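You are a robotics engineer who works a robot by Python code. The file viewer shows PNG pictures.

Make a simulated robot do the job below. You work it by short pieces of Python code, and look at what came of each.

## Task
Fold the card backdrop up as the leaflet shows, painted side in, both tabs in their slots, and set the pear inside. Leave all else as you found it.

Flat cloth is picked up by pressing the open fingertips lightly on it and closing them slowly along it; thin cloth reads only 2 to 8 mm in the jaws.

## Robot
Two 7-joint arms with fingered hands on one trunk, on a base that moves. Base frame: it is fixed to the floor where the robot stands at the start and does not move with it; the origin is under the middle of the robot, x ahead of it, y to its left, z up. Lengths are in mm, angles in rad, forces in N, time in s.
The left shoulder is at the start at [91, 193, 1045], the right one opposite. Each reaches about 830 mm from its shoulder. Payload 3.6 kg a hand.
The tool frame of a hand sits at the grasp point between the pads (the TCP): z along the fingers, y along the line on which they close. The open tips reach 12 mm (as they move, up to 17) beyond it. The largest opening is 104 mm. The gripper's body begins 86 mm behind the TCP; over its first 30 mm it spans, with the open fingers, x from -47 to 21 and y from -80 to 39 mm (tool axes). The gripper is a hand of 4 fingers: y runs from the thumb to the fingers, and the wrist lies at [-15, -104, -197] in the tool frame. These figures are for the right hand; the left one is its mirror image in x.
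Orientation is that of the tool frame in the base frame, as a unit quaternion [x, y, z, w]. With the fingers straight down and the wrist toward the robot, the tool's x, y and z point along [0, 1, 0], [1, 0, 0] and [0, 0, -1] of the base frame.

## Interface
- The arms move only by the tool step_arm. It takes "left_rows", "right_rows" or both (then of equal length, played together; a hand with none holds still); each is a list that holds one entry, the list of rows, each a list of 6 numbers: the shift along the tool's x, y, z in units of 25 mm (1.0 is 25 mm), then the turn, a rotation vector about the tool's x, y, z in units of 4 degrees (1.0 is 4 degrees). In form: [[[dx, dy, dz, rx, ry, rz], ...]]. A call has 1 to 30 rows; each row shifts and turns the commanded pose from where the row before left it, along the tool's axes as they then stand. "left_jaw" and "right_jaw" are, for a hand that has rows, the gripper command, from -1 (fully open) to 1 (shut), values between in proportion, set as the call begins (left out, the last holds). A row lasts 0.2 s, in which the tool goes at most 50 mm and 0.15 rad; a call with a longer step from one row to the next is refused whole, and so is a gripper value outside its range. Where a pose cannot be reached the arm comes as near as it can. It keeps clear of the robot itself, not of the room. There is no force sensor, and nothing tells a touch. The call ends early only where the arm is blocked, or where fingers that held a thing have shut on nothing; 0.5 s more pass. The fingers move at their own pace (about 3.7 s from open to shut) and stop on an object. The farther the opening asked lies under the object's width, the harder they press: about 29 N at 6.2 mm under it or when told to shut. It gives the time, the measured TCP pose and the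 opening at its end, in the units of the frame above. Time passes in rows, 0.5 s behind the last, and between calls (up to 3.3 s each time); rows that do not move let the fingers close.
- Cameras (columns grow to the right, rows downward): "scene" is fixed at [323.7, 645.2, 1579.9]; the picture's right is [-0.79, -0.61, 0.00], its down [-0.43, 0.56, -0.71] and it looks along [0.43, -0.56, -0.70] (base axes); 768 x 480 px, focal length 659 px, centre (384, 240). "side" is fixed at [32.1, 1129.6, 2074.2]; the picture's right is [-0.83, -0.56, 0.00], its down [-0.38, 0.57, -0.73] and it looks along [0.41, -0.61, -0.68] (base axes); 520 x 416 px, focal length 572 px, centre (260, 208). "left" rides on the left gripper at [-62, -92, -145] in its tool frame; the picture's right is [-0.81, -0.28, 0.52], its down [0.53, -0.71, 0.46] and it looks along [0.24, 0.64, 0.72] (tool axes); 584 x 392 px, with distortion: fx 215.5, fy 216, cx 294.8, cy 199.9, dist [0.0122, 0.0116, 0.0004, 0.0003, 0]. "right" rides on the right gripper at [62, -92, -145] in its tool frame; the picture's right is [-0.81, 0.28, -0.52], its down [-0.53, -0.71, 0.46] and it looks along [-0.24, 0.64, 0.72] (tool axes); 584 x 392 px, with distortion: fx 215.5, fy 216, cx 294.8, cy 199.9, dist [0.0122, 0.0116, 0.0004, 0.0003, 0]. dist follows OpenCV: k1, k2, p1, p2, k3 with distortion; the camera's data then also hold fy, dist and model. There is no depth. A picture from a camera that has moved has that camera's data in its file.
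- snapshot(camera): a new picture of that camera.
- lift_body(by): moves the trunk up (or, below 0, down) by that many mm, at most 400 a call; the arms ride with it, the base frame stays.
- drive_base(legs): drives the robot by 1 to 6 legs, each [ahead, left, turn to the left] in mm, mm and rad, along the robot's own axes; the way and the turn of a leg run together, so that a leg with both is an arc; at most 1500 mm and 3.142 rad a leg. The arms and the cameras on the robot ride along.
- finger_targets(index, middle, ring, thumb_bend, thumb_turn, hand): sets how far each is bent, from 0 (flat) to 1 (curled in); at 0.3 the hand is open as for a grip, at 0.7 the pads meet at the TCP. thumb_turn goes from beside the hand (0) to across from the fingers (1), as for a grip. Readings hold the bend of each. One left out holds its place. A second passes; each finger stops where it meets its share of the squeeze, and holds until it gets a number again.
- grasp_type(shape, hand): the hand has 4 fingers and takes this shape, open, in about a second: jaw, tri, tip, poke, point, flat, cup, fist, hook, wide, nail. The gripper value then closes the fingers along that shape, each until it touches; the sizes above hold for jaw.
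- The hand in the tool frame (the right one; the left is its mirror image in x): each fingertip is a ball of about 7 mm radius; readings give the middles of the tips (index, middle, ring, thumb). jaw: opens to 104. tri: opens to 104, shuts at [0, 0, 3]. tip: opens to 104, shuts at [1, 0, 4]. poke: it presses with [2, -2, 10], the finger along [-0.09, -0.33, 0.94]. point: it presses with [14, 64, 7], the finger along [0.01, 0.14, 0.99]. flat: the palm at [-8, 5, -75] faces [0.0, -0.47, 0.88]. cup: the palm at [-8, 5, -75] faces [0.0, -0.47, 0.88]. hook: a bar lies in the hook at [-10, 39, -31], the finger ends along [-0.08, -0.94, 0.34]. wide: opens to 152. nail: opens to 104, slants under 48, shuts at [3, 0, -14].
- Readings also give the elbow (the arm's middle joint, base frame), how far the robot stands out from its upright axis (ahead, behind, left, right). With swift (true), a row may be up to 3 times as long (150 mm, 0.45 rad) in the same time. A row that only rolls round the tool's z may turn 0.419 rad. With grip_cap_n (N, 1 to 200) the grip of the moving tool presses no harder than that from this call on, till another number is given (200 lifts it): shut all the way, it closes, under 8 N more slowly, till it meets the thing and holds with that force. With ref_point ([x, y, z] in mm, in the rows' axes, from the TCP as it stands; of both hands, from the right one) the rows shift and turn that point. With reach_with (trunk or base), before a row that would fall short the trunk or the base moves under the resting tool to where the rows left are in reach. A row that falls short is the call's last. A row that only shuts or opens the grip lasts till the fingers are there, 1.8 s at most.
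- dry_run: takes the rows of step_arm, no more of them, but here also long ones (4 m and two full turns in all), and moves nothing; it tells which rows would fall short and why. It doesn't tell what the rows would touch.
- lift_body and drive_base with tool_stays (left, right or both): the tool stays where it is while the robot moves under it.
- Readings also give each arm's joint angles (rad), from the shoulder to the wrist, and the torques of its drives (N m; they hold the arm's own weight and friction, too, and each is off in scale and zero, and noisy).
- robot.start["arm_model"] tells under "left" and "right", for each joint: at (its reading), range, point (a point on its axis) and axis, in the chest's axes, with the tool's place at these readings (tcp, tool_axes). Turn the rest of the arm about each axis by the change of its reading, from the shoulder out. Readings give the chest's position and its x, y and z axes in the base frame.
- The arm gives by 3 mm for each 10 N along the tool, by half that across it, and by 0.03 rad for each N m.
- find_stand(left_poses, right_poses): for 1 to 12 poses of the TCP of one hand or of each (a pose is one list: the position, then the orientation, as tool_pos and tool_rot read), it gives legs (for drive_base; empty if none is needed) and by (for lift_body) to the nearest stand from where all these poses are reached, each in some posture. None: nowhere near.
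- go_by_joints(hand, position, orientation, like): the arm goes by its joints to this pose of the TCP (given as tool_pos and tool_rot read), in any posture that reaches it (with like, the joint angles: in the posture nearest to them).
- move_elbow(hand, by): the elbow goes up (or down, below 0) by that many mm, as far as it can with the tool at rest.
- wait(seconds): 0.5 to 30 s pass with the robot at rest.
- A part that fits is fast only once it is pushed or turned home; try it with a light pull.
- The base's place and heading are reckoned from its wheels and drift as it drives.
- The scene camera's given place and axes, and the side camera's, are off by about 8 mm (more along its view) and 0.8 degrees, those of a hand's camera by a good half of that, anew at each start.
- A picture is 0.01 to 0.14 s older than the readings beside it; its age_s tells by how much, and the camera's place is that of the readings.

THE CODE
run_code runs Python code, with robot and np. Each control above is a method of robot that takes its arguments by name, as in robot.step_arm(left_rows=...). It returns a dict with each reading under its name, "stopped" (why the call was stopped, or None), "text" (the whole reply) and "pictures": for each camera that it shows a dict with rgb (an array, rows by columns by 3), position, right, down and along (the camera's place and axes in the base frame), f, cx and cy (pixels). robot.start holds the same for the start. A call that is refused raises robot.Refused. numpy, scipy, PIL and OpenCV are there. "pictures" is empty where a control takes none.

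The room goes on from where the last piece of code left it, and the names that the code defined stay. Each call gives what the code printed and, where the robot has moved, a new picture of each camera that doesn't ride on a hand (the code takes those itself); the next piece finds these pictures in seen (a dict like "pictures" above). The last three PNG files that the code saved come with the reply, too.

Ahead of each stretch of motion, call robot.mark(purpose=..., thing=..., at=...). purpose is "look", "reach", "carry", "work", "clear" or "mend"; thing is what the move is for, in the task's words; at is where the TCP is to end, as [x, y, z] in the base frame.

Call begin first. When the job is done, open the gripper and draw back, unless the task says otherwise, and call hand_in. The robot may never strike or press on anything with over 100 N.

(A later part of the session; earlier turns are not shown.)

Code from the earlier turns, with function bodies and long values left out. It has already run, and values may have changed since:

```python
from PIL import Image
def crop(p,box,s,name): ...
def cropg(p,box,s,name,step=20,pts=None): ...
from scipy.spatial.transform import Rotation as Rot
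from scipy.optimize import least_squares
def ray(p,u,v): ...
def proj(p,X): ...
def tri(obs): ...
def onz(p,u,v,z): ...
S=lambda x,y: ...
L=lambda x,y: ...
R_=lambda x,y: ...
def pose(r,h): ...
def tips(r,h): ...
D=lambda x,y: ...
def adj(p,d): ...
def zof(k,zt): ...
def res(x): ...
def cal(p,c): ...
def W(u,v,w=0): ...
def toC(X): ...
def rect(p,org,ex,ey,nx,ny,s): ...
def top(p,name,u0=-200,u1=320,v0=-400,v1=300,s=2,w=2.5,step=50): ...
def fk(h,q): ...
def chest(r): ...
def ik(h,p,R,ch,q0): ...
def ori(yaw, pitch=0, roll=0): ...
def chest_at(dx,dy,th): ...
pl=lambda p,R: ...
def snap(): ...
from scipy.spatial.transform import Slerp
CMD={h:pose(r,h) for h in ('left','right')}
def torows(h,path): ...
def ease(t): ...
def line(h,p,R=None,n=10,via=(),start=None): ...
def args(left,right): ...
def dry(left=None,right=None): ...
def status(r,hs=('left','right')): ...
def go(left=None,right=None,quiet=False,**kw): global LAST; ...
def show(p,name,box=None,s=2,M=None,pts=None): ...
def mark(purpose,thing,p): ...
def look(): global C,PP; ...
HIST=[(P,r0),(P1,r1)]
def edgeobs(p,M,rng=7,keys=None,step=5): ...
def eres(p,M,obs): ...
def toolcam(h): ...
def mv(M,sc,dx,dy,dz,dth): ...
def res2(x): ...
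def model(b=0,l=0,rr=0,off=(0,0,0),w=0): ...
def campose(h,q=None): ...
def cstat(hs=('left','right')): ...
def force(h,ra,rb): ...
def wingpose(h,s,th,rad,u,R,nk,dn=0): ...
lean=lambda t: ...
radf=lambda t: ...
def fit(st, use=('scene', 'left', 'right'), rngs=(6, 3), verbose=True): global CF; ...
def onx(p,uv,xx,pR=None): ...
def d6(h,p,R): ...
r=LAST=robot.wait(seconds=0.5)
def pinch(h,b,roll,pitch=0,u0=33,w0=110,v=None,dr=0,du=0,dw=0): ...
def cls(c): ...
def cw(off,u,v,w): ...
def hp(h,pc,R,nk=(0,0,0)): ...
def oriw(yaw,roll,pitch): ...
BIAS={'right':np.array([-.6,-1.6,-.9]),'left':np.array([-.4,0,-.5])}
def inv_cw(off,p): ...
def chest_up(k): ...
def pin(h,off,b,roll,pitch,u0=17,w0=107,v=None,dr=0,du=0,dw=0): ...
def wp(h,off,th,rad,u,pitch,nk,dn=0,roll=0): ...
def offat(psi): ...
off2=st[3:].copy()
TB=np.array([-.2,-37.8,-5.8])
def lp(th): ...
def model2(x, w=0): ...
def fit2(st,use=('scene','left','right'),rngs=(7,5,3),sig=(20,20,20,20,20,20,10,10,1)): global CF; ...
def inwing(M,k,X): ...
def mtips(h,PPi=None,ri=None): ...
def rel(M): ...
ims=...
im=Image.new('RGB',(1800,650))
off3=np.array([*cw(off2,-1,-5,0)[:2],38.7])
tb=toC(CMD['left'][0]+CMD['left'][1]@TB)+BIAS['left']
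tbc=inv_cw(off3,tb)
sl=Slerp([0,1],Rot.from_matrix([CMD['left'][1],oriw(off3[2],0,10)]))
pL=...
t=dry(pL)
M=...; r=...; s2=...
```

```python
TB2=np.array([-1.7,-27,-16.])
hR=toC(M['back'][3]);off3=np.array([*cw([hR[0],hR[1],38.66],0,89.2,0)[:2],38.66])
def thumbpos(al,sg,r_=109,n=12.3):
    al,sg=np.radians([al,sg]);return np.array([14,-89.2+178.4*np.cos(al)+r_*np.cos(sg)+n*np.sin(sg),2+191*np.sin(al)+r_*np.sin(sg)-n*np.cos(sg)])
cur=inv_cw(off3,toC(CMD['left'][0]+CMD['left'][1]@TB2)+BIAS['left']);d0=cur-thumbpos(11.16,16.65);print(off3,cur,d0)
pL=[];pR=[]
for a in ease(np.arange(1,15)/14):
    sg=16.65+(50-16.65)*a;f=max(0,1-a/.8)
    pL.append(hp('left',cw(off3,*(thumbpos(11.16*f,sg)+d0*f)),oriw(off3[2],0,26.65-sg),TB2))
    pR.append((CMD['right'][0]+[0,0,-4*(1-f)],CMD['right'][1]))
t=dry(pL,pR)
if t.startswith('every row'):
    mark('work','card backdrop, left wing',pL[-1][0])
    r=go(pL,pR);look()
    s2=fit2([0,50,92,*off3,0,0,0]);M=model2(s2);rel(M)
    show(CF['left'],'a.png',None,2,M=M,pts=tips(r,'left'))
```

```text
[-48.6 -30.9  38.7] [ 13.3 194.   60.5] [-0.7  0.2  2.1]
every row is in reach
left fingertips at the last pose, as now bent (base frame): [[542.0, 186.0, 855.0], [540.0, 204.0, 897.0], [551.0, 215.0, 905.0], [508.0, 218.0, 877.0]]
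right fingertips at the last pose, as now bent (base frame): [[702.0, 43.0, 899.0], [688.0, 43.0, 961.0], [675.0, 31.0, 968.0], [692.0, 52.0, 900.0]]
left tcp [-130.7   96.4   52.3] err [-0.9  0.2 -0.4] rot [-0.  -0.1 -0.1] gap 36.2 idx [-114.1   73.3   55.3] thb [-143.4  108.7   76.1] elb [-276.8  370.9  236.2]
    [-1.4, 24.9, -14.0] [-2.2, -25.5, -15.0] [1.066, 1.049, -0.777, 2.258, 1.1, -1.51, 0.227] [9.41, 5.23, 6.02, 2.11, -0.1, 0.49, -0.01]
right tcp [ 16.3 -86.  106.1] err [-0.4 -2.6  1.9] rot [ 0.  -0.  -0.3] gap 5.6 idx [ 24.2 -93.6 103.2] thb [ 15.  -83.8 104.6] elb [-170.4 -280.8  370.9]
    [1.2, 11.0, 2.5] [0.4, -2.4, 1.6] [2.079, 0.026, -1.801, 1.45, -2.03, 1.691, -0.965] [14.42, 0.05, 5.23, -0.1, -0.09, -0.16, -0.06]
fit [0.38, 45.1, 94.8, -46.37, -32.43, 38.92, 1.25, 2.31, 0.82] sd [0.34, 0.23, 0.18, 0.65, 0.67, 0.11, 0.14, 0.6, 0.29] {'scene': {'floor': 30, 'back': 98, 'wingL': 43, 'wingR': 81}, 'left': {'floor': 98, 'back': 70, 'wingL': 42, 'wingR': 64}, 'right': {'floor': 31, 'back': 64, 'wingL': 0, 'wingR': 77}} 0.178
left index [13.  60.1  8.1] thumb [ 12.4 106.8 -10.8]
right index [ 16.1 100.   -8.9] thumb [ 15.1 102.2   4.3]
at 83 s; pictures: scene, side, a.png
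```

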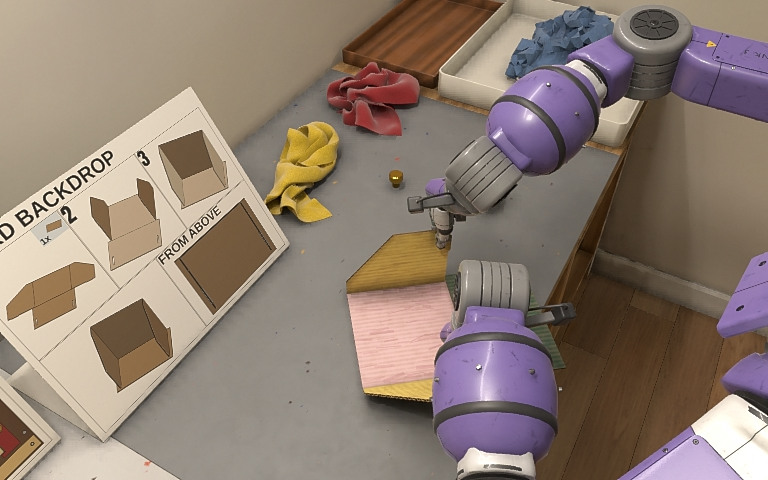

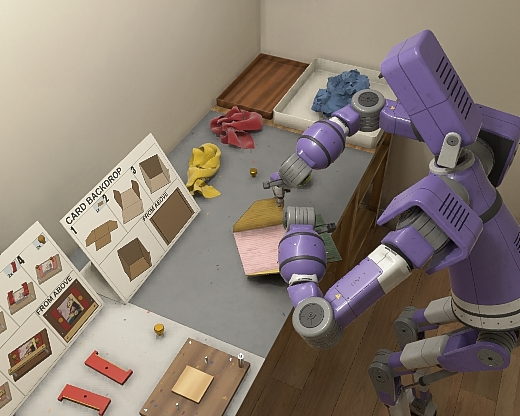

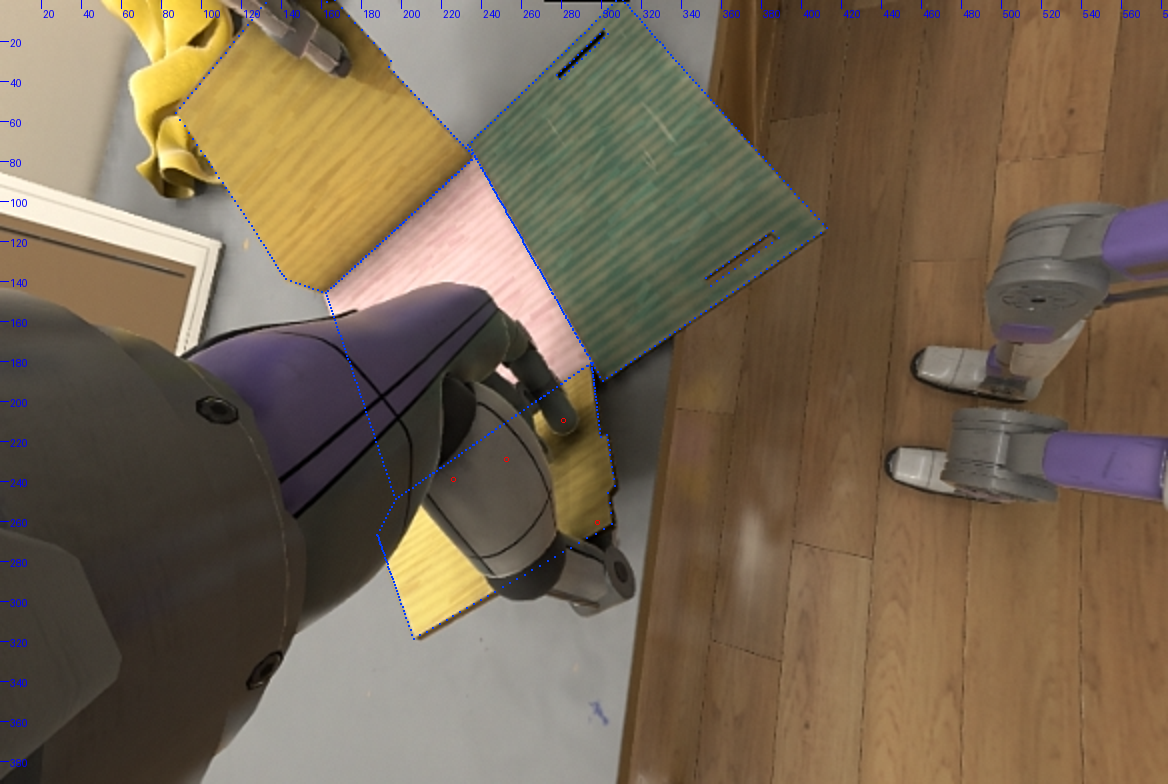

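```python
TB2=np.array([-1.8,-26,-15.3]);off3=s2[3:6].copy()
cur=inv_cw(off3,toC(CMD['left'][0]+CMD['left'][1]@TB2)+BIAS['left']);d0=cur-thumbpos(0,48,108,11);print(cur,d0)
pL=[]
for a in ease(np.arange(1,14)/13):
    sg=48+(82-48)*a
    pL.append(hp('left',cw(off3,*(thumbpos(0,sg,108-1*a,11-1.5*a)+d0*(1-a)+[2*a,0,0])),oriw(off3[2],0,-23.35+25.35*a**1.5),TB2))
t=dry(pL)
if t.startswith('every row'):
    mark('work','card backdrop, left wing',pL[-1][0])
    r=go(pL);look()
    s2=fit2([0,82,93,*off3,0,0,0]);M=model2(s2);rel(M)
    show(CF['left'],'a.png',None,2,M=M,pts=tips(r,'left'))
    show(CF['right'],'b.png',None,2,M=M,pts=tips(r,'right'))
```

```text
[ 13.8 170.6  76.6] [-0.2  1.   1.7]
every row is in reach
left fingertips at the last pose, as now bent (base frame): [[589.0, 146.0, 907.0], [574.0, 175.0, 939.0], [583.0, 189.0, 946.0], [552.0, 181.0, 906.0]]
left tcp [-86.8  45.6  92.7] err [-0.1 -0.9 -0.1] rot [-0.3  0.   0. ] gap 35.5 idx [-72.6  25.8 107.6] thb [-104.9   64.5  106.7] elb [-299.7  386.6  242.9]
    [-1.4, 24.9, -14.0] [-2.2, -25.5, -15.0] [0.93, 1.119, -0.614, 2.327, 1.045, -1.084, 0.222] [8.11, 6.4, 6.2, 2.03, -0.17, 0.86, 0.01]
fit [1.03, 77.64, 96.07, -45.25, -32.34, 38.91, 2.36, 4.54, 1.29] sd [0.35, 0.22, 0.18, 0.66, 0.68, 0.1, 0.13, 0.61, 0.28] {'scene': {'floor': 31, 'back': 62, 'wingL': 34, 'wingR': 79}, 'left': {'floor': 108, 'back': 44, 'wingL': 48, 'wingR': 30}, 'right': {'floor': 28, 'back': 68, 'wingL': 0, 'wingR': 74}} 0.159
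left index [15.  91.3 42.9] thumb [14.2 99.2 -6.9]
right index [15.8 99.6 -8.6] thumb [ 15.2 101.8   6. ]
at 87 s; pictures: scene, side, a.png, b.png
```

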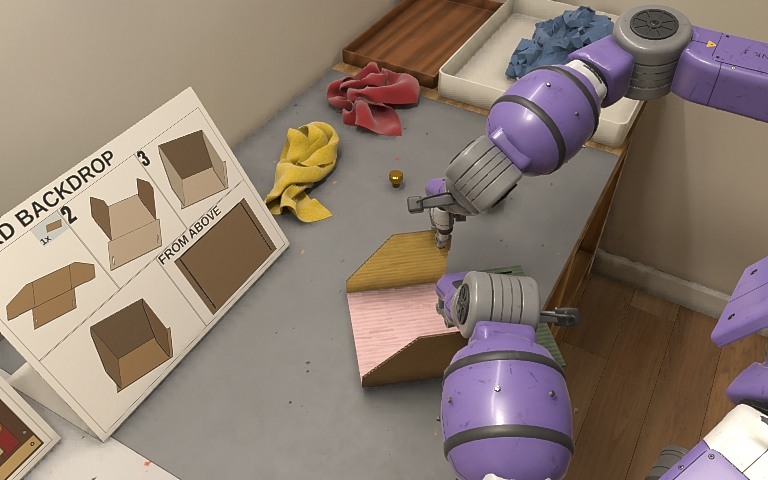

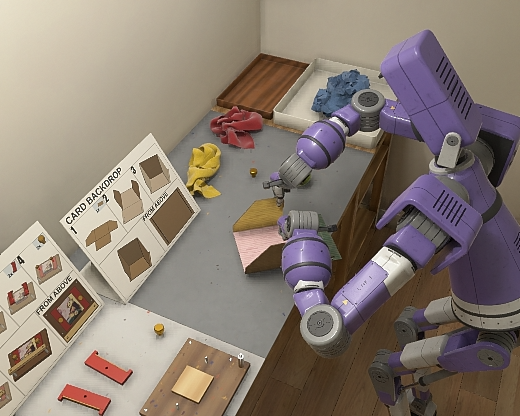

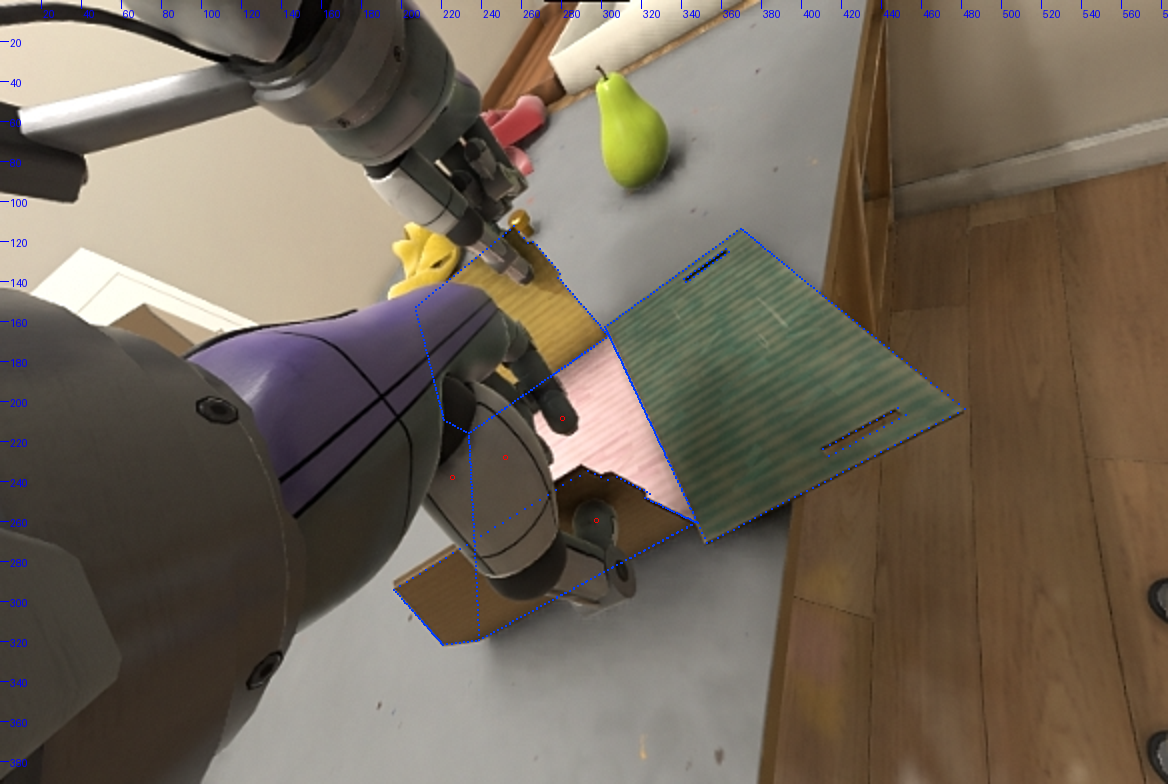

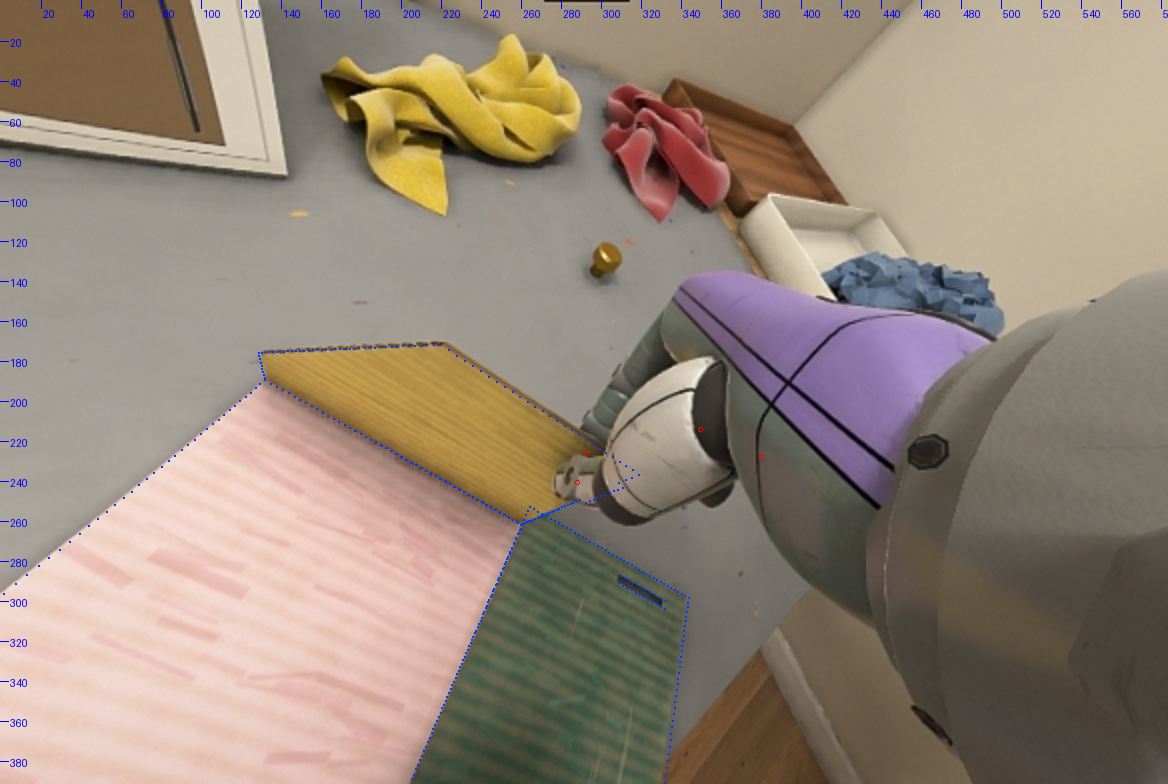

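```python
off3=s2[3:6].copy()
tg=hp('left',cw(off3,17,68,103),oriw(off3[2],0,3))
pL=line('left',*tg,8,via=[hp('left',cw(off3,17,70,92),oriw(off3[2],0,3))[0]])
t=dry(pL)
if t.startswith('every row'):
    mark('work','card backdrop, left wing',pL[-1][0])
    r=go(pL);look()
    s2=fit2([0,91,94,*off3,0,0,0]);M=model2(s2);rel(M)
    if s2[1]>80:
        r=LAST=robot.grasp_type(shape='tip',hand='left');status(r);look()
        s2=fit2([0,78,94,*off3,0,0,0]);M=model2(s2);rel(M)
    show(CF['left'],'a.png',None,2,M=M,pts=tips(r,'left'))
    show(CF['scene'],'c.png',(330,200,590,460),4,M=M,pts=tips(r,'right'))
```

```text
every row is in reach
left fingertips at the last pose, as now bent (base frame): [[603.0, 133.0, 918.0], [588.0, 162.0, 949.0], [596.0, 176.0, 957.0], [566.0, 168.0, 916.0]]
left tcp [-76.3  30.4 103.4] err [-2.  -0.9 -0.1] rot [ 0.1  0.3 -0.2] gap 36.1 idx [-62.2  10.6 118.5] thb [-94.4  49.5 117.2] elb [-284.8  368.6  231.6]
    [-1.4, 24.9, -14.0] [-2.2, -25.5, -15.0] [1.0, 1.045, -0.628, 2.297, 1.042, -1.15, 0.229] [9.56, 5.62, 6.34, 2.14, -0.11, 0.8, 0.02]
fit [0.49, 86.08, 98.63, -45.71, -33.64, 38.92, 4.8, 8.86, 1.26] sd [0.35, 0.22, 0.19, 0.65, 0.69, 0.11, 0.13, 0.62, 0.29] {'scene': {'floor': 21, 'back': 62, 'wingL': 54, 'wingR': 68}, 'left': {'floor': 102, 'back': 43, 'wingL': 58, 'wingR': 28}, 'right': {'floor': 36, 'back': 55, 'wingL': 0, 'wingR': 77}} 0.176
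left index [ 13.5 101.1  42.8] thumb [12.9 98.9 -7.5]
right index [ 15.8 100.   -8.1] thumb [ 15.3 102.3   6.5]
left tcp [-75.5  30.4 103.8] err [-1.2 -0.9  0.3] rot [-0.3  0.1 -0.1] gap 92.7 idx [-40.  -13.9 103.7] thb [-112.4   74.9   98.2] elb [-284.7  370.4  231.4]
    [-0.1, 56.7, 3.2] [-0.8, -58.0, 2.4] [0.998, 1.045, -0.627, 2.297, 1.044, -1.143, 0.227] [8.77, 5.62, 6.2, 1.75, -0.01, 0.72, -0.04]
right tcp [ 16.3 -86.1 105.9] err [-0.5 -2.7  1.7] rot [ 0.  -0.  -0.2] gap 5.7 idx [ 24.2 -93.7 103. ] thb [ 14.1 -83.3 103.9] elb [-168.2 -278.1  368.9]
    [1.2, 11.0, 2.5] [0.1, -3.4, 2.1] [2.077, 0.026, -1.801, 1.45, -2.03, 1.691, -0.965] [14.37, -0.02, 5.64, -0.56, -0.18, -0.11, -0.09]
fit [0.71, 79.33, 93.99, -45.95, -32.99, 39.38, 0.05, 0.69, 0.76] sd [0.34, 0.2, 0.18, 0.66, 0.69, 0.11, 0.15, 0.61, 0.29] {'scene': {'floor': 22, 'back': 68, 'wingL': 26, 'wingR': 67}, 'left': {'floor': 103, 'back': 60, 'wingL': 64, 'wingR': 32}, 'right': {'floor': 32, 'back': 69, 'wingL': 0, 'wingR': 76}} 0.177
left index [16.6 84.6 95.8] thumb [ 17.  100.3 -17.8]
right index [16.3 99.5 -8.6] thumb [ 15.1 101.4   5.7]
at 90 s; pictures: scene, side, a.png, c.png
```

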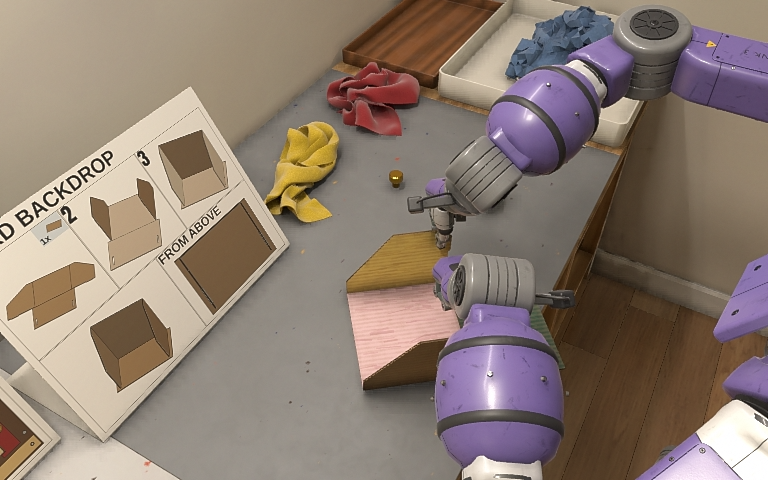

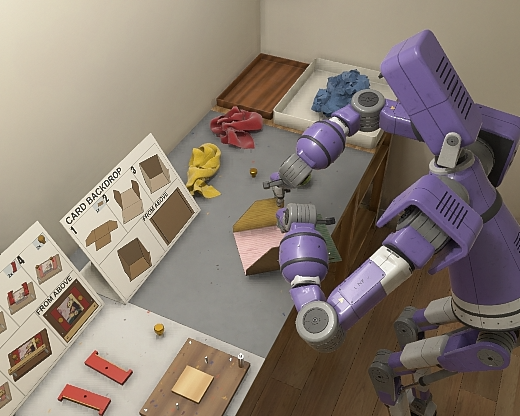

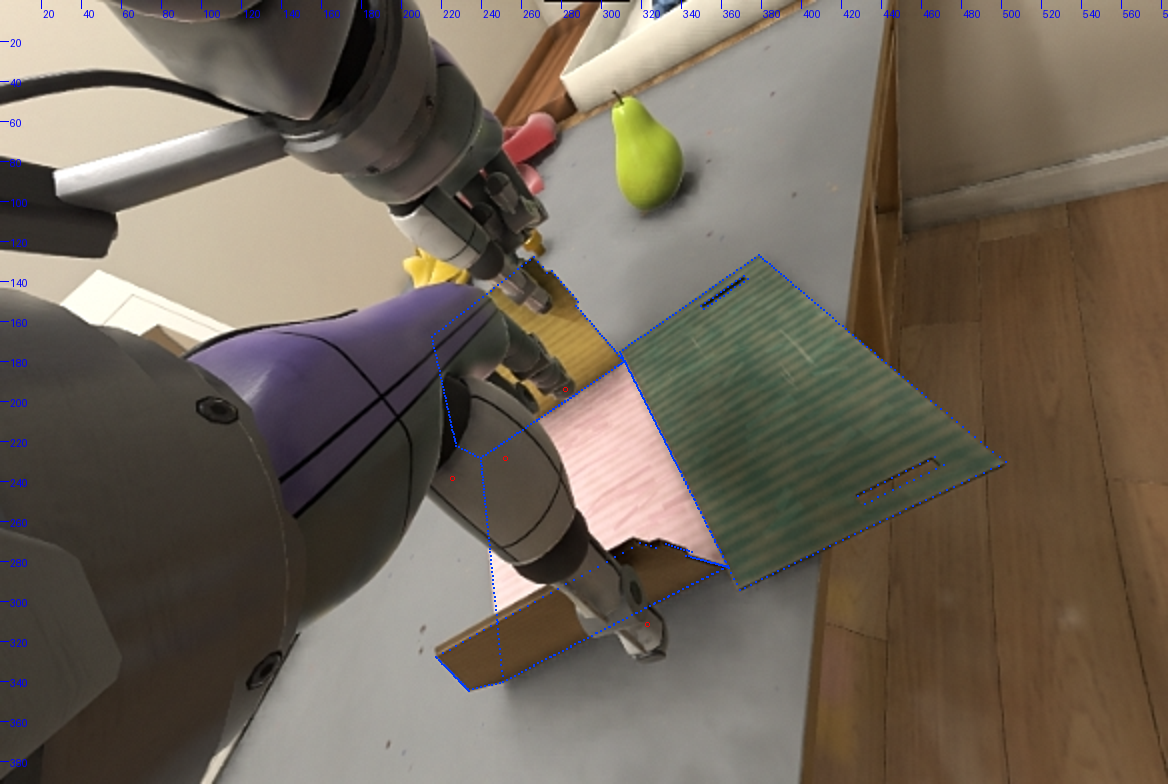

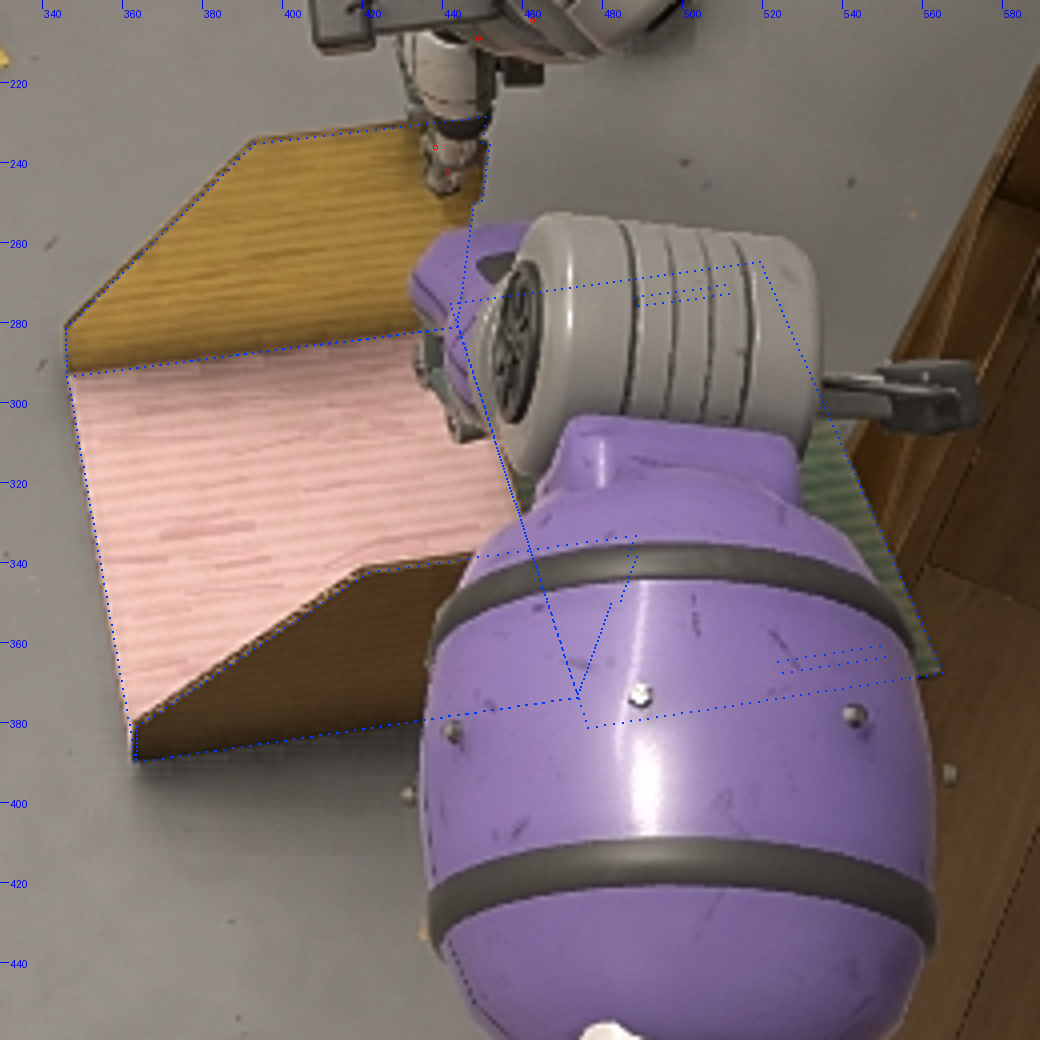

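```python
off3=s2[3:6].copy();RL=oriw(off3[2],0,2)
tg=hp('left',cw(off3,18,90,110),RL);p0=CMD['left'][0]
pL=[(p0+(tg[0]-p0)*[a,a,min(1,1.5*a)],RL) for a in np.arange(1,15)/14]
mark('work','card backdrop, left wing',tg[0])
r=go(pL,left_jaw=0.75,grip_cap_n=11)
r=go([tg]*2,left_jaw=1);look()
s2=fit2([0,87,94,*off3,0,0,0]);M=model2(s2);rel(M)
show(CF['left'],'a.png',(200,130,400,350),5,M=M,pts=tips(r,'left'))
```

```text
left tcp [-88.8  48.1 110.7] err [-0.   0.1  0.2] rot [-0.3 -0.1 -0.1] gap 9.6 idx [-79.2  37.4 107.7] thb [-96.5  57.  106.5] elb [-301.4  387.4  249.9]
    [0.6, 14.2, 3.6] [-0.3, -12.0, 3.7] [0.956, 1.138, -0.585, 2.353, 1.087, -1.117, 0.244] [8.53, 5.56, 6.26, 1.42, -0.27, 0.8, -0.03]
left tcp [-88.7  48.1 110.7] err [0.1 0.1 0.2] rot [-0.3  0.1 -0.1] gap 2.7 idx [-88.5  43.1 107.9] thb [-95.3  55.5 108. ] elb [-301.4  387.4  249.9]
    [-3.0, 3.8, 2.9] [-0.4, -10.0, 2.3] [0.956, 1.138, -0.585, 2.353, 1.086, -1.119, 0.244] [8.39, 6.1, 6.19, 1.72, -0.18, 0.87, -0.01]
fit [0.22, 86.69, 95.09, -45.87, -32.79, 39.24, 1.34, 2.1, 0.67] sd [0.35, 0.27, 0.19, 0.67, 0.7, 0.11, 0.15, 0.64, 0.3] {'scene': {'floor': 10, 'back': 63, 'wingL': 43, 'wingR': 75}, 'left': {'floor': 107, 'back': 45, 'wingL': 65, 'wingR': 33}, 'right': {'floor': 41, 'back': 49, 'wingL': 0, 'wingR': 79}} 0.163
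left index [ 14.2 101.4   6.2] thumb [ 16.8 102.   -7.6]
right index [ 16.2 100.7  -6.6] thumb [ 14.3 103.1   5. ]
at 95 s; pictures: scene, side, a.png
```

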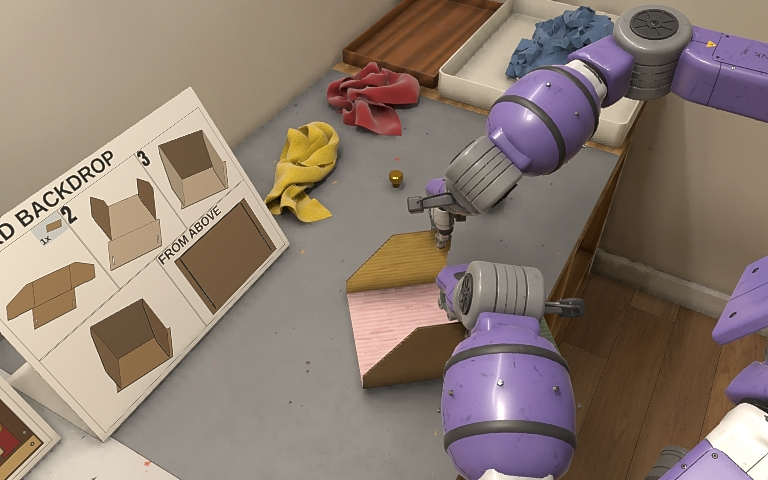

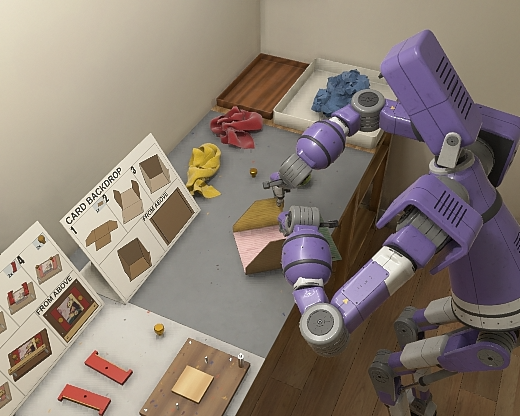

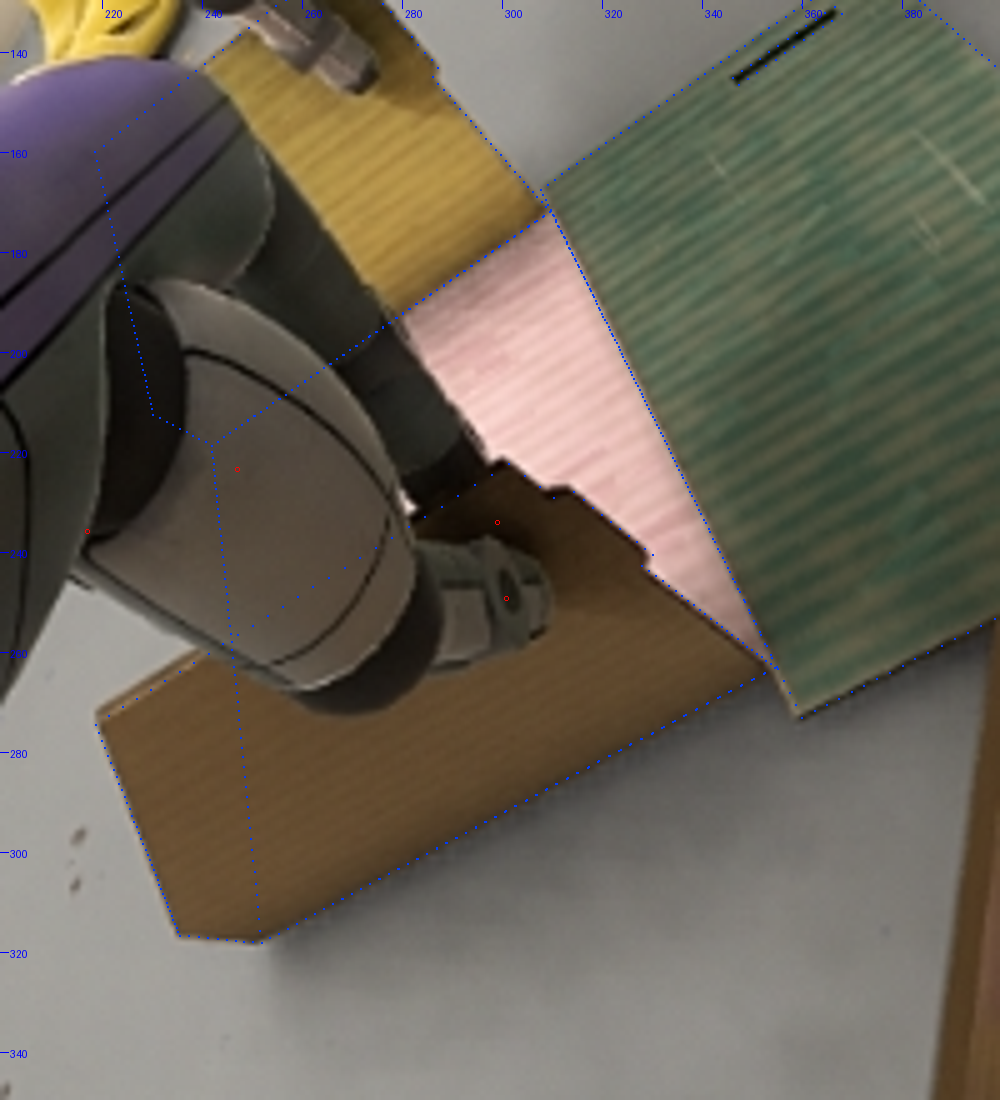

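```python
print(r['left_fingertips'],r['right_fingertips'])
PINS={'left':np.array([-1.7,-3.1,2.6]),'right':np.array([.7,3.8,2.3])}
BIAS={'right':np.array([-.3,-2.2,-1.0]),'left':np.array([-.4,0,-.3])}
offF=np.array([10,-15,4.]);U0,W0=15.5,101.8
cur={h:toC(CMD[h][0]+CMD[h][1]@PINS[h])+BIAS[h] for h in PINS};print(cur,np.linalg.norm((cur['left']-cur['right'])[:2]))
d=cur['left']-cur['right'];ps=np.degrees(np.arctan2(d[1],d[0]))-90
offA=np.array([*cw([*((cur['left']+cur['right'])/2)[:2],ps],-U0,0,0)[:2],ps]);print(offA)
PIT={'left':1,'right':-2};paths={h:[] for h in PINS};n=18
for i in range(1,n+1):
    t_=i/n;a=ease(np.clip((t_-.08)/.8,0,1));lift=5*min(1,t_/.15)*min(1,(1-t_)/.2)-1.5*max(0,(t_-.8)/.2)
    for h in PINS:
        p,R=pin(h,offA+(offF-offA)*a,0,0,PIT[h],U0,W0,dw=lift)
        p0,R0=pin(h,offA,0,0,PIT[h],U0,W0);f=max(0,1-t_/.15)
        paths[h].append((p+(CMD[h][0]-p0)*f,R))
ROLL={'left':lambda b:np.interp(b,[0,25,55,90],[0,25,44,67]),'right':lambda b:np.interp(b,[0,25,55,90],[0,25,36,43])}
tip={h:[pin(h,offF,b,ROLL[h](b),PIT[h],U0,W0) for b in np.arange(7.5,91,7.5)] for h in PINS}
for h in PINS:
    q=np.array(LAST[h+'_joint angles'])
    for p,R in paths[h][5::6]+tip[h][1::2]:
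        q,e,m,pts=ik(h,p,R,chest(LAST),q);print(h,toC(p),q.round(2).tolist(),round(e,1),round(m,2),'elbow',toC(pts[3]),'wr',toC(pts[5]))
t=dry(paths['left']+tip['left'],paths['right']+tip['right'])
```

```text
[[-3.0, 3.8, 2.9], [7.9, -4.1, -52.6], [25.6, -7.1, -61.8], [-0.4, -10.0, 2.3]] [[1.7, 9.1, 2.3], [-8.3, -1.0, -58.5], [-26.6, -3.7, -66.0], [-0.1, -2.7, 1.0]]
{'left': array([-92.4,  49.2, 107.5]), 'right': array([ 19.4, -88. , 100.7])} 176.95564062861158
[-48.5 -29.2  39.2]
left [-64.   57.7 111.3] [1.04, 1.09, -0.59, 2.19, 1.28, -1.15, -0.05] 0.0 0.32 elbow [-285.4  377.6  247.5] wr [-106.3  158.   306.6]
left [  1.7  71.1 111.3] [1.23, 0.9, -0.6, 1.74, 1.54, -1.37, -0.7] 0.0 0.64 elbow [-236.2  333.5  231.6] wr [ -2.5 180.  306.6]
left [ 21.5  72.9 104.8] [1.29, 0.82, -0.63, 1.59, 1.58, -1.44, -0.87] 0.0 0.57 elbow [-218.3  315.1  230.7] wr [ 29.  181.6 300.1]
left [ -6.1  71.  107.1] [1.09, 0.98, -0.55, 1.95, 1.43, -1.2, -0.81] 0.0 0.56 elbow [-265.5  355.9  230.1] wr [-49.5 176.1 299.7]
left [-32.8  69.1 100.9] [0.85, 1.11, -0.49, 2.21, 1.19, -0.95, -0.74] 0.0 0.3 elbow [-309.7  385.   237.8] wr [-119.   171.3  280.1]
left [-56.8  67.5  87.9] [0.59, 1.16, -0.4, 2.36, 0.89, -0.79, -0.65] 0.1 0.15 elbow [-345.8  398.3  238. ] wr [-171.4  167.6  251.7]
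left [-76.7  66.1  69.2] [0.27, 1.08, -0.28, 2.43, 0.54, -0.67, -0.64] 0.1 0.08 elbow [-392.5  394.7  213.1] wr [-217.1  164.4  212.7]
left [-91.1  65.1  46. ] [0.04, 0.92, -0.22, 2.41, 0.25, -0.51, -0.75] 0.1 0.1 elbow [-449.3  374.9  181.7] wr [-254.1  161.9  164.5]
left [-99.   64.5  19.9] [-0.09, 0.74, -0.21, 2.3, 0.04, -0.26, -0.88] 0.0 0.21 elbow [-498.5  343.9  157.3] wr [-280.  160.  110.]
right [ 22.6 -90.1 111.7] [2.16, -0.04, -1.9, 1.35, -1.86, 1.66, -0.86] 0.0 0.34 elbow [-167.5 -261.4  392.7] wr [-40.1 -14.1 312.6]
right [ 29.8 -97.6 111.7] [2.19, -0.16, -2.01, 1.09, -1.62, 1.71, -0.69] 0.0 0.24 elbow [-169.4 -224.7  397.7] wr [ -2.   -4.4 312.6]
right [ 31.1 -97.8 105.2] [2.18, -0.2, -2.04, 1.0, -1.56, 1.72, -0.64] 0.1 0.2 elbow [-170.4 -212.   391.2] wr [  9.4  -1.7 306.1]
right [  3.7 -99.8 107. ] [2.24, -0.07, -2.02, 1.46, -1.73, 1.66, -0.19] 0.0 0.34 elbow [-169.4 -253.5  411.6] wr [-69.3  -7.2 297.2]
right [ -22.8 -101.6  100.3] [2.26, -0.05, -2.08, 1.72, -1.88, 1.66, 0.15] 0.0 0.35 elbow [-170.  -260.5  415.9] wr [-133.2  -11.6  272.8]
right [ -46.4 -103.3   87.1] [2.25, -0.07, -2.14, 1.85, -1.94, 1.67, 0.36] 0.0 0.33 elbow [-169.5 -253.2  412.4] wr [-172.9  -14.4  248.9]
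right [ -65.9 -104.6   68.3] [2.21, -0.11, -2.2, 1.91, -2.01, 1.7, 0.54] 0.0 0.29 elbow [-168.3 -241.3  398.5] wr [-205.1  -16.6  219.8]
right [ -79.9 -105.6   45.2] [2.13, -0.14, -2.25, 1.92, -2.1, 1.74, 0.64] 0.0 0.26 elbow [-167.3 -234.4  372.6] wr [-226.7  -18.1  189.5]
right [ -87.4 -106.1   19.3] [2.02, -0.15, -2.29, 1.89, -2.2, 1.79, 0.71] 0.1 0.21 elbow [-169.  -231.2  339.3] wr [-241.6  -19.2  156.1]
every row is in reach
left fingertips at the last pose, as now bent (base frame): [[560.0, 177.0, 816.0], [512.0, 176.0, 847.0], [511.0, 179.0, 866.0], [557.0, 190.0, 819.0]]
right fingertips at the last pose, as now bent (base frame): [[600.0, 3.0, 817.0], [549.0, 2.0, 855.0], [531.0, 0.0, 848.0], [595.0, 15.0, 818.0]]
at 95 s; pictures: scene, side
```

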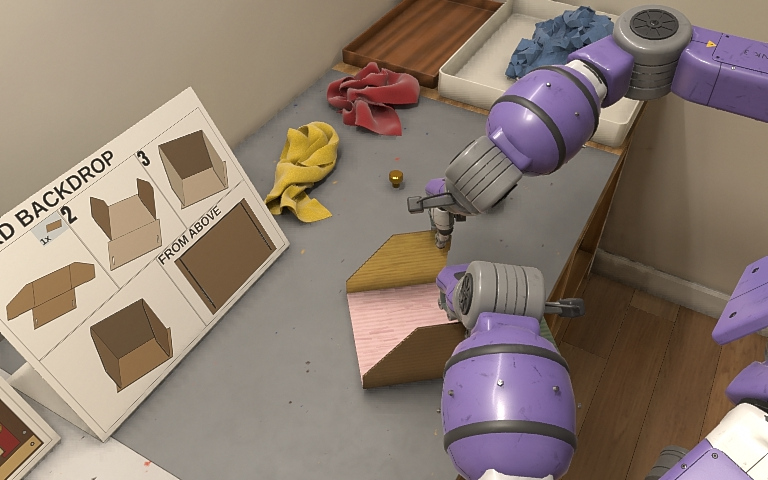

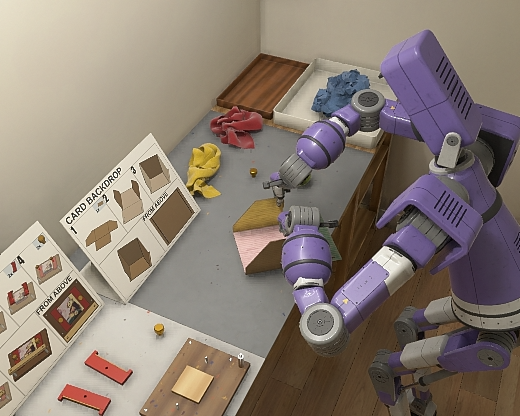

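```python
mark('carry','card backdrop',paths['right'][-1][0])
r=go(paths['left'],paths['right']);look()
best=None
for dv in(0,-10):
    s2=fit2([0,90+dv/1.8,90-dv/1.8,offF[0],offF[1]+dv,offF[2],0,0,0])
M=model2(s2);rel(M)
show(CF['left'],'a.png',None,2,M=M,pts=tips(r,'left'))
show(CF['right'],'b.png',None,2,M=M,pts=tips(r,'right'))
```

```text
left tcp [ 22.1  74.5 105.6] err [0.6 1.5 0.8] rot [-0.2 -0.2 -0. ] gap 2.9 idx [ 19.4  70.4 102.7] thb [ 21.   84.4 103.1] elb [-218.2  319.8  237.5]
    [-3.0, 3.8, 2.9] [-0.4, -10.0, 2.3] [1.321, 0.857, -0.686, 1.593, 1.611, -1.4, -0.873] [12.15, 4.13, 5.6, 2.06, 0.4, 0.29, -0.03]
right tcp [ 30.6 -99.7 105.8] err [-0.5 -1.8  0.5] rot [-0.1  0.1 -0. ] gap 6.2 idx [  32.2 -109.7  102.5] thb [ 31.6 -96.7 104.2] elb [-167.4 -226.7  343.6]
    [1.0, 10.2, 2.9] [1.3, -2.8, 1.7] [1.998, -0.14, -1.71, 1.0, -1.923, 1.92, -0.677] [15.48, -0.57, 4.49, 0.04, -0.16, 0.17, -0.08]
fit [1.53, 88.27, 91.76, 9.81, -17.04, 4.15, 0.18, 0.68, 1.71] sd [0.38, 0.29, 0.2, 0.69, 0.69, 0.12, 0.15, 0.61, 0.32] {'scene': {'floor': 70, 'back': 29, 'wingL': 10, 'wingR': 57}, 'left': {'floor': 86, 'back': 45, 'wingL': 69, 'wingR': 32}, 'right': {'floor': 17, 'back': 63, 'wingL': 0, 'wingR': 77}} 0.156
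fit [1.52, 88.32, 91.74, 9.81, -17.01, 4.13, 0.15, 0.72, 1.68] sd [0.38, 0.29, 0.2, 0.69, 0.69, 0.12, 0.15, 0.61, 0.32] {'scene': {'floor': 70, 'back': 29, 'wingL': 10, 'wingR': 57}, 'left': {'floor': 86, 'back': 45, 'wingL': 69, 'wingR': 32}, 'right': {'floor': 20, 'back': 63, 'wingL': 0, 'wingR': 77}} 0.16
left index [15.5 99.7  5.6] thumb [ 18.1 100.5  -8.2]
right index [15.6 99.9 -8.1] thumb [ 16.  101.9   4.8]
at 99 s; pictures: scene, side, a.png, b.png
```

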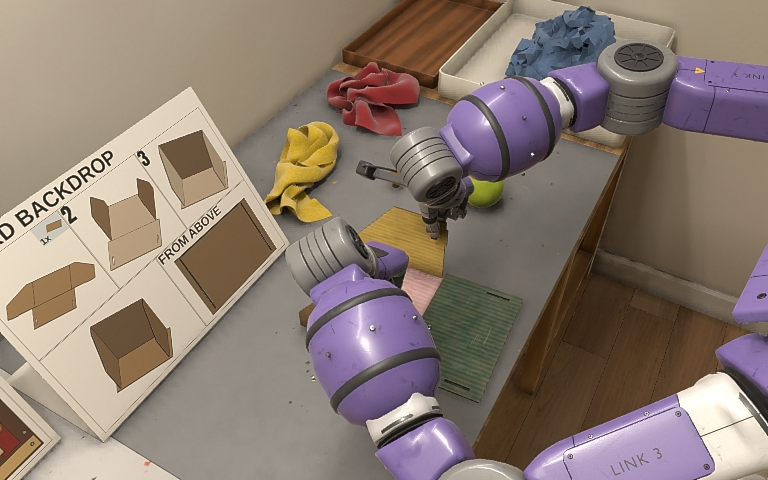

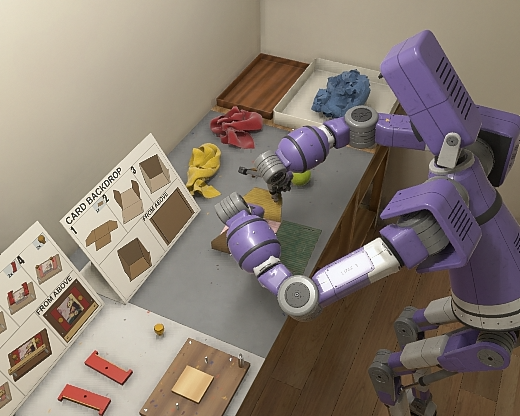

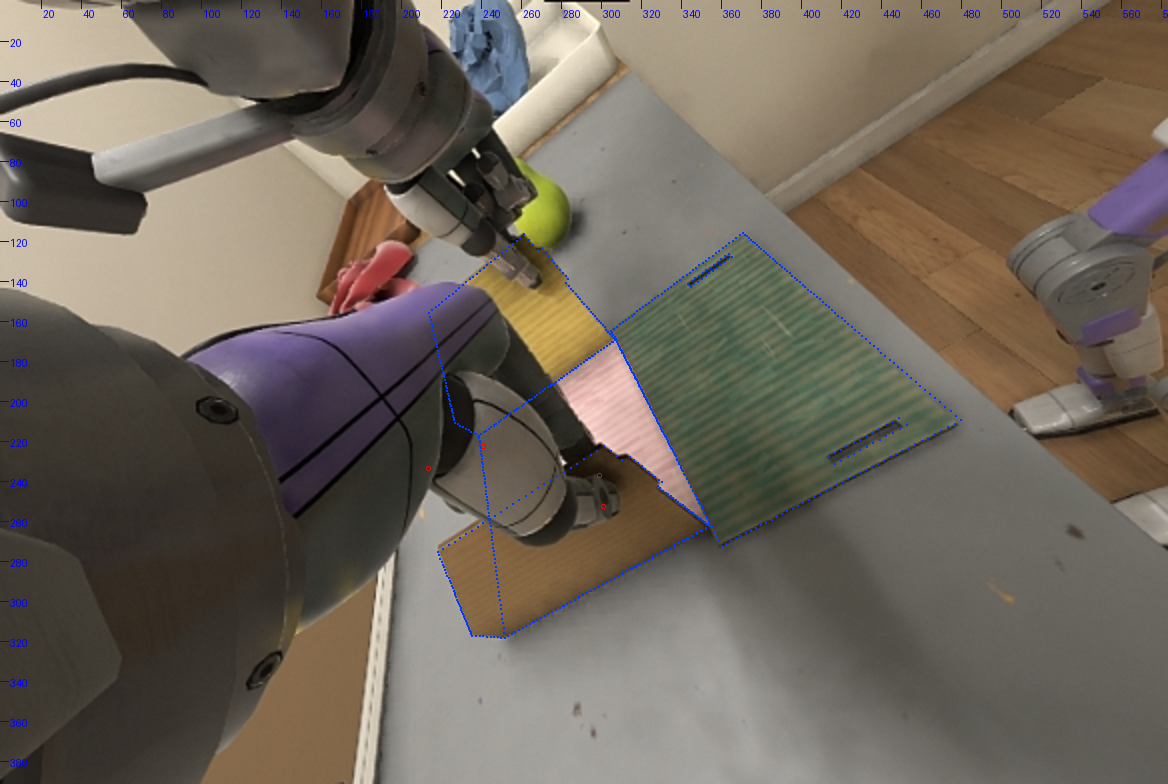

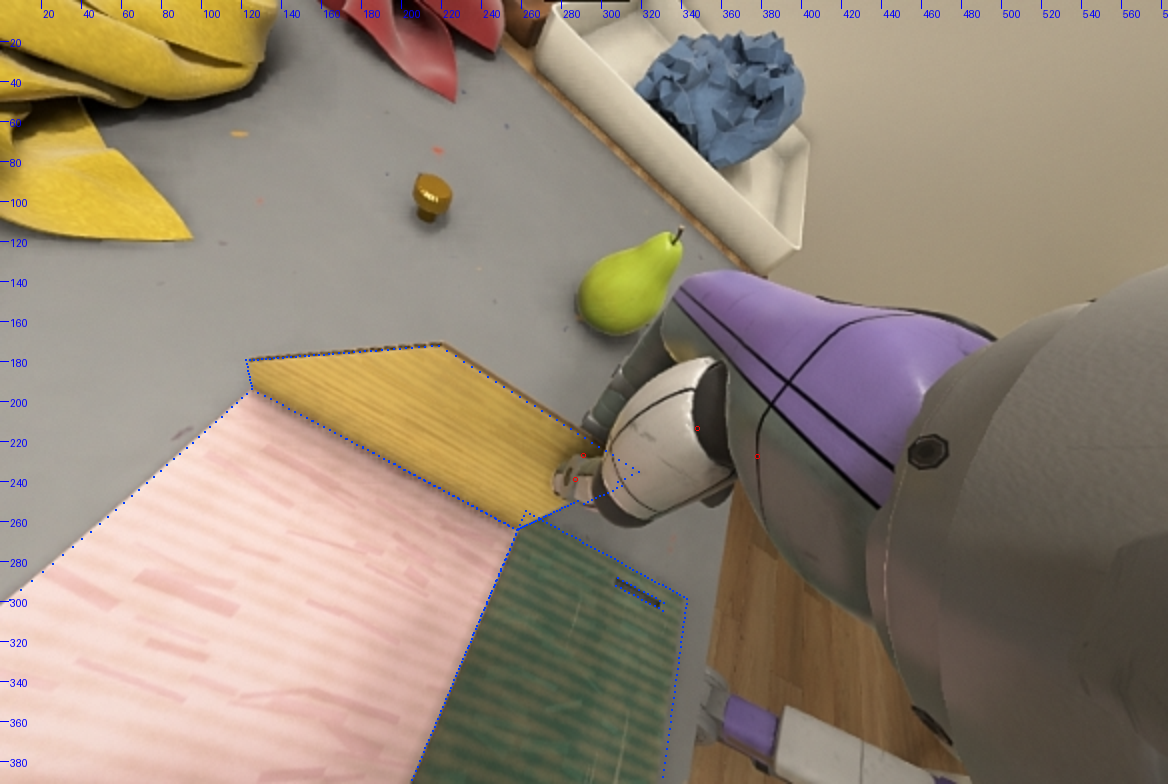

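```python
offG=np.array([10.2,-18,4.1])
def tippath(bs,off,dr,blend=3):
    P_={h:[pin(h,off,b,ROLL[h](b),PIT[h],U0,W0,dr=dr(b)) for b in bs] for h in PINS}
    for h in PINS:
        d=CMD[h][0]-P_[h][0][0]
        P_[h]=[(p+d*max(0,1-i/blend),R) for i,(p,R) in enumerate(P_[h])][1:]
    return P_
drf=lambda b:np.interp(b,[0,25,60],[-3,-3,-1.5])
T_=tippath(40*ease(np.arange(0,15)/14),offG,drf)
mark('work','card backdrop, back panel',T_['right'][-1][0])
r=go(T_['left'],T_['right']);look()
s2=fit2([40,90,90,9.8,-17,4.1,0,0,0]);M=model2(s2);rel(M)
show(CF['left'],'a.png',None,2,M=M,pts=tips(r,'left'))
show(CF['right'],'b.png',None,2,M=M,pts=tips(r,'right'))
```

```text
left tcp [-49.   64.3  93.3] err [-1.1 -0.7  2.4] rot [ 0.2 -0.  -0.1] gap 2.9 idx [-49.6  60.4  89.2] thb [-48.6  74.3  91. ] elb [-321.2  400.1  257.9]
    [-3.0, 3.8, 2.9] [-0.4, -10.0, 2.3] [0.798, 1.213, -0.581, 2.323, 0.97, -0.777, -0.6] [5.84, 7.27, 5.0, 1.33, -0.06, 0.46, -0.02]
right tcp [ -37.  -109.2   91.2] err [ 0.3 -3.4  1. ] rot [ 0.   0.1 -0.2] gap 6.2 idx [ -33.9 -119.1   88.9] thb [ -35.3 -106.2   90.5] elb [-167.8 -285.2  368.6]
    [1.0, 10.2, 2.9] [1.3, -2.8, 1.7] [2.089, 0.038, -1.967, 1.819, -2.082, 1.84, 0.208] [12.07, -0.15, 5.03, -0.25, -0.27, -0.27, -0.19]
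fit [40.95, 91.02, 89.63, 9.46, -16.53, 4.14, -0.02, 0.64, 1.27] sd [0.26, 0.21, 0.17, 0.65, 0.68, 0.11, 0.12, 0.61, 0.24] {'scene': {'floor': 43, 'back': 75, 'wingL': 71, 'wingR': 82}, 'left': {'floor': 121, 'back': 40, 'wingL': 52, 'wingR': 31}, 'right': {'floor': 28, 'back': 44, 'wingL': 0, 'wingR': 69}} 0.143
left index [ 14.2 100.7   5.9] thumb [ 16.9 100.6  -7.9]
right index [15.9 98.9 -8.9] thumb [ 16.5 100.3   4. ]
at 102 s; pictures: scene, side, a.png, b.png
```

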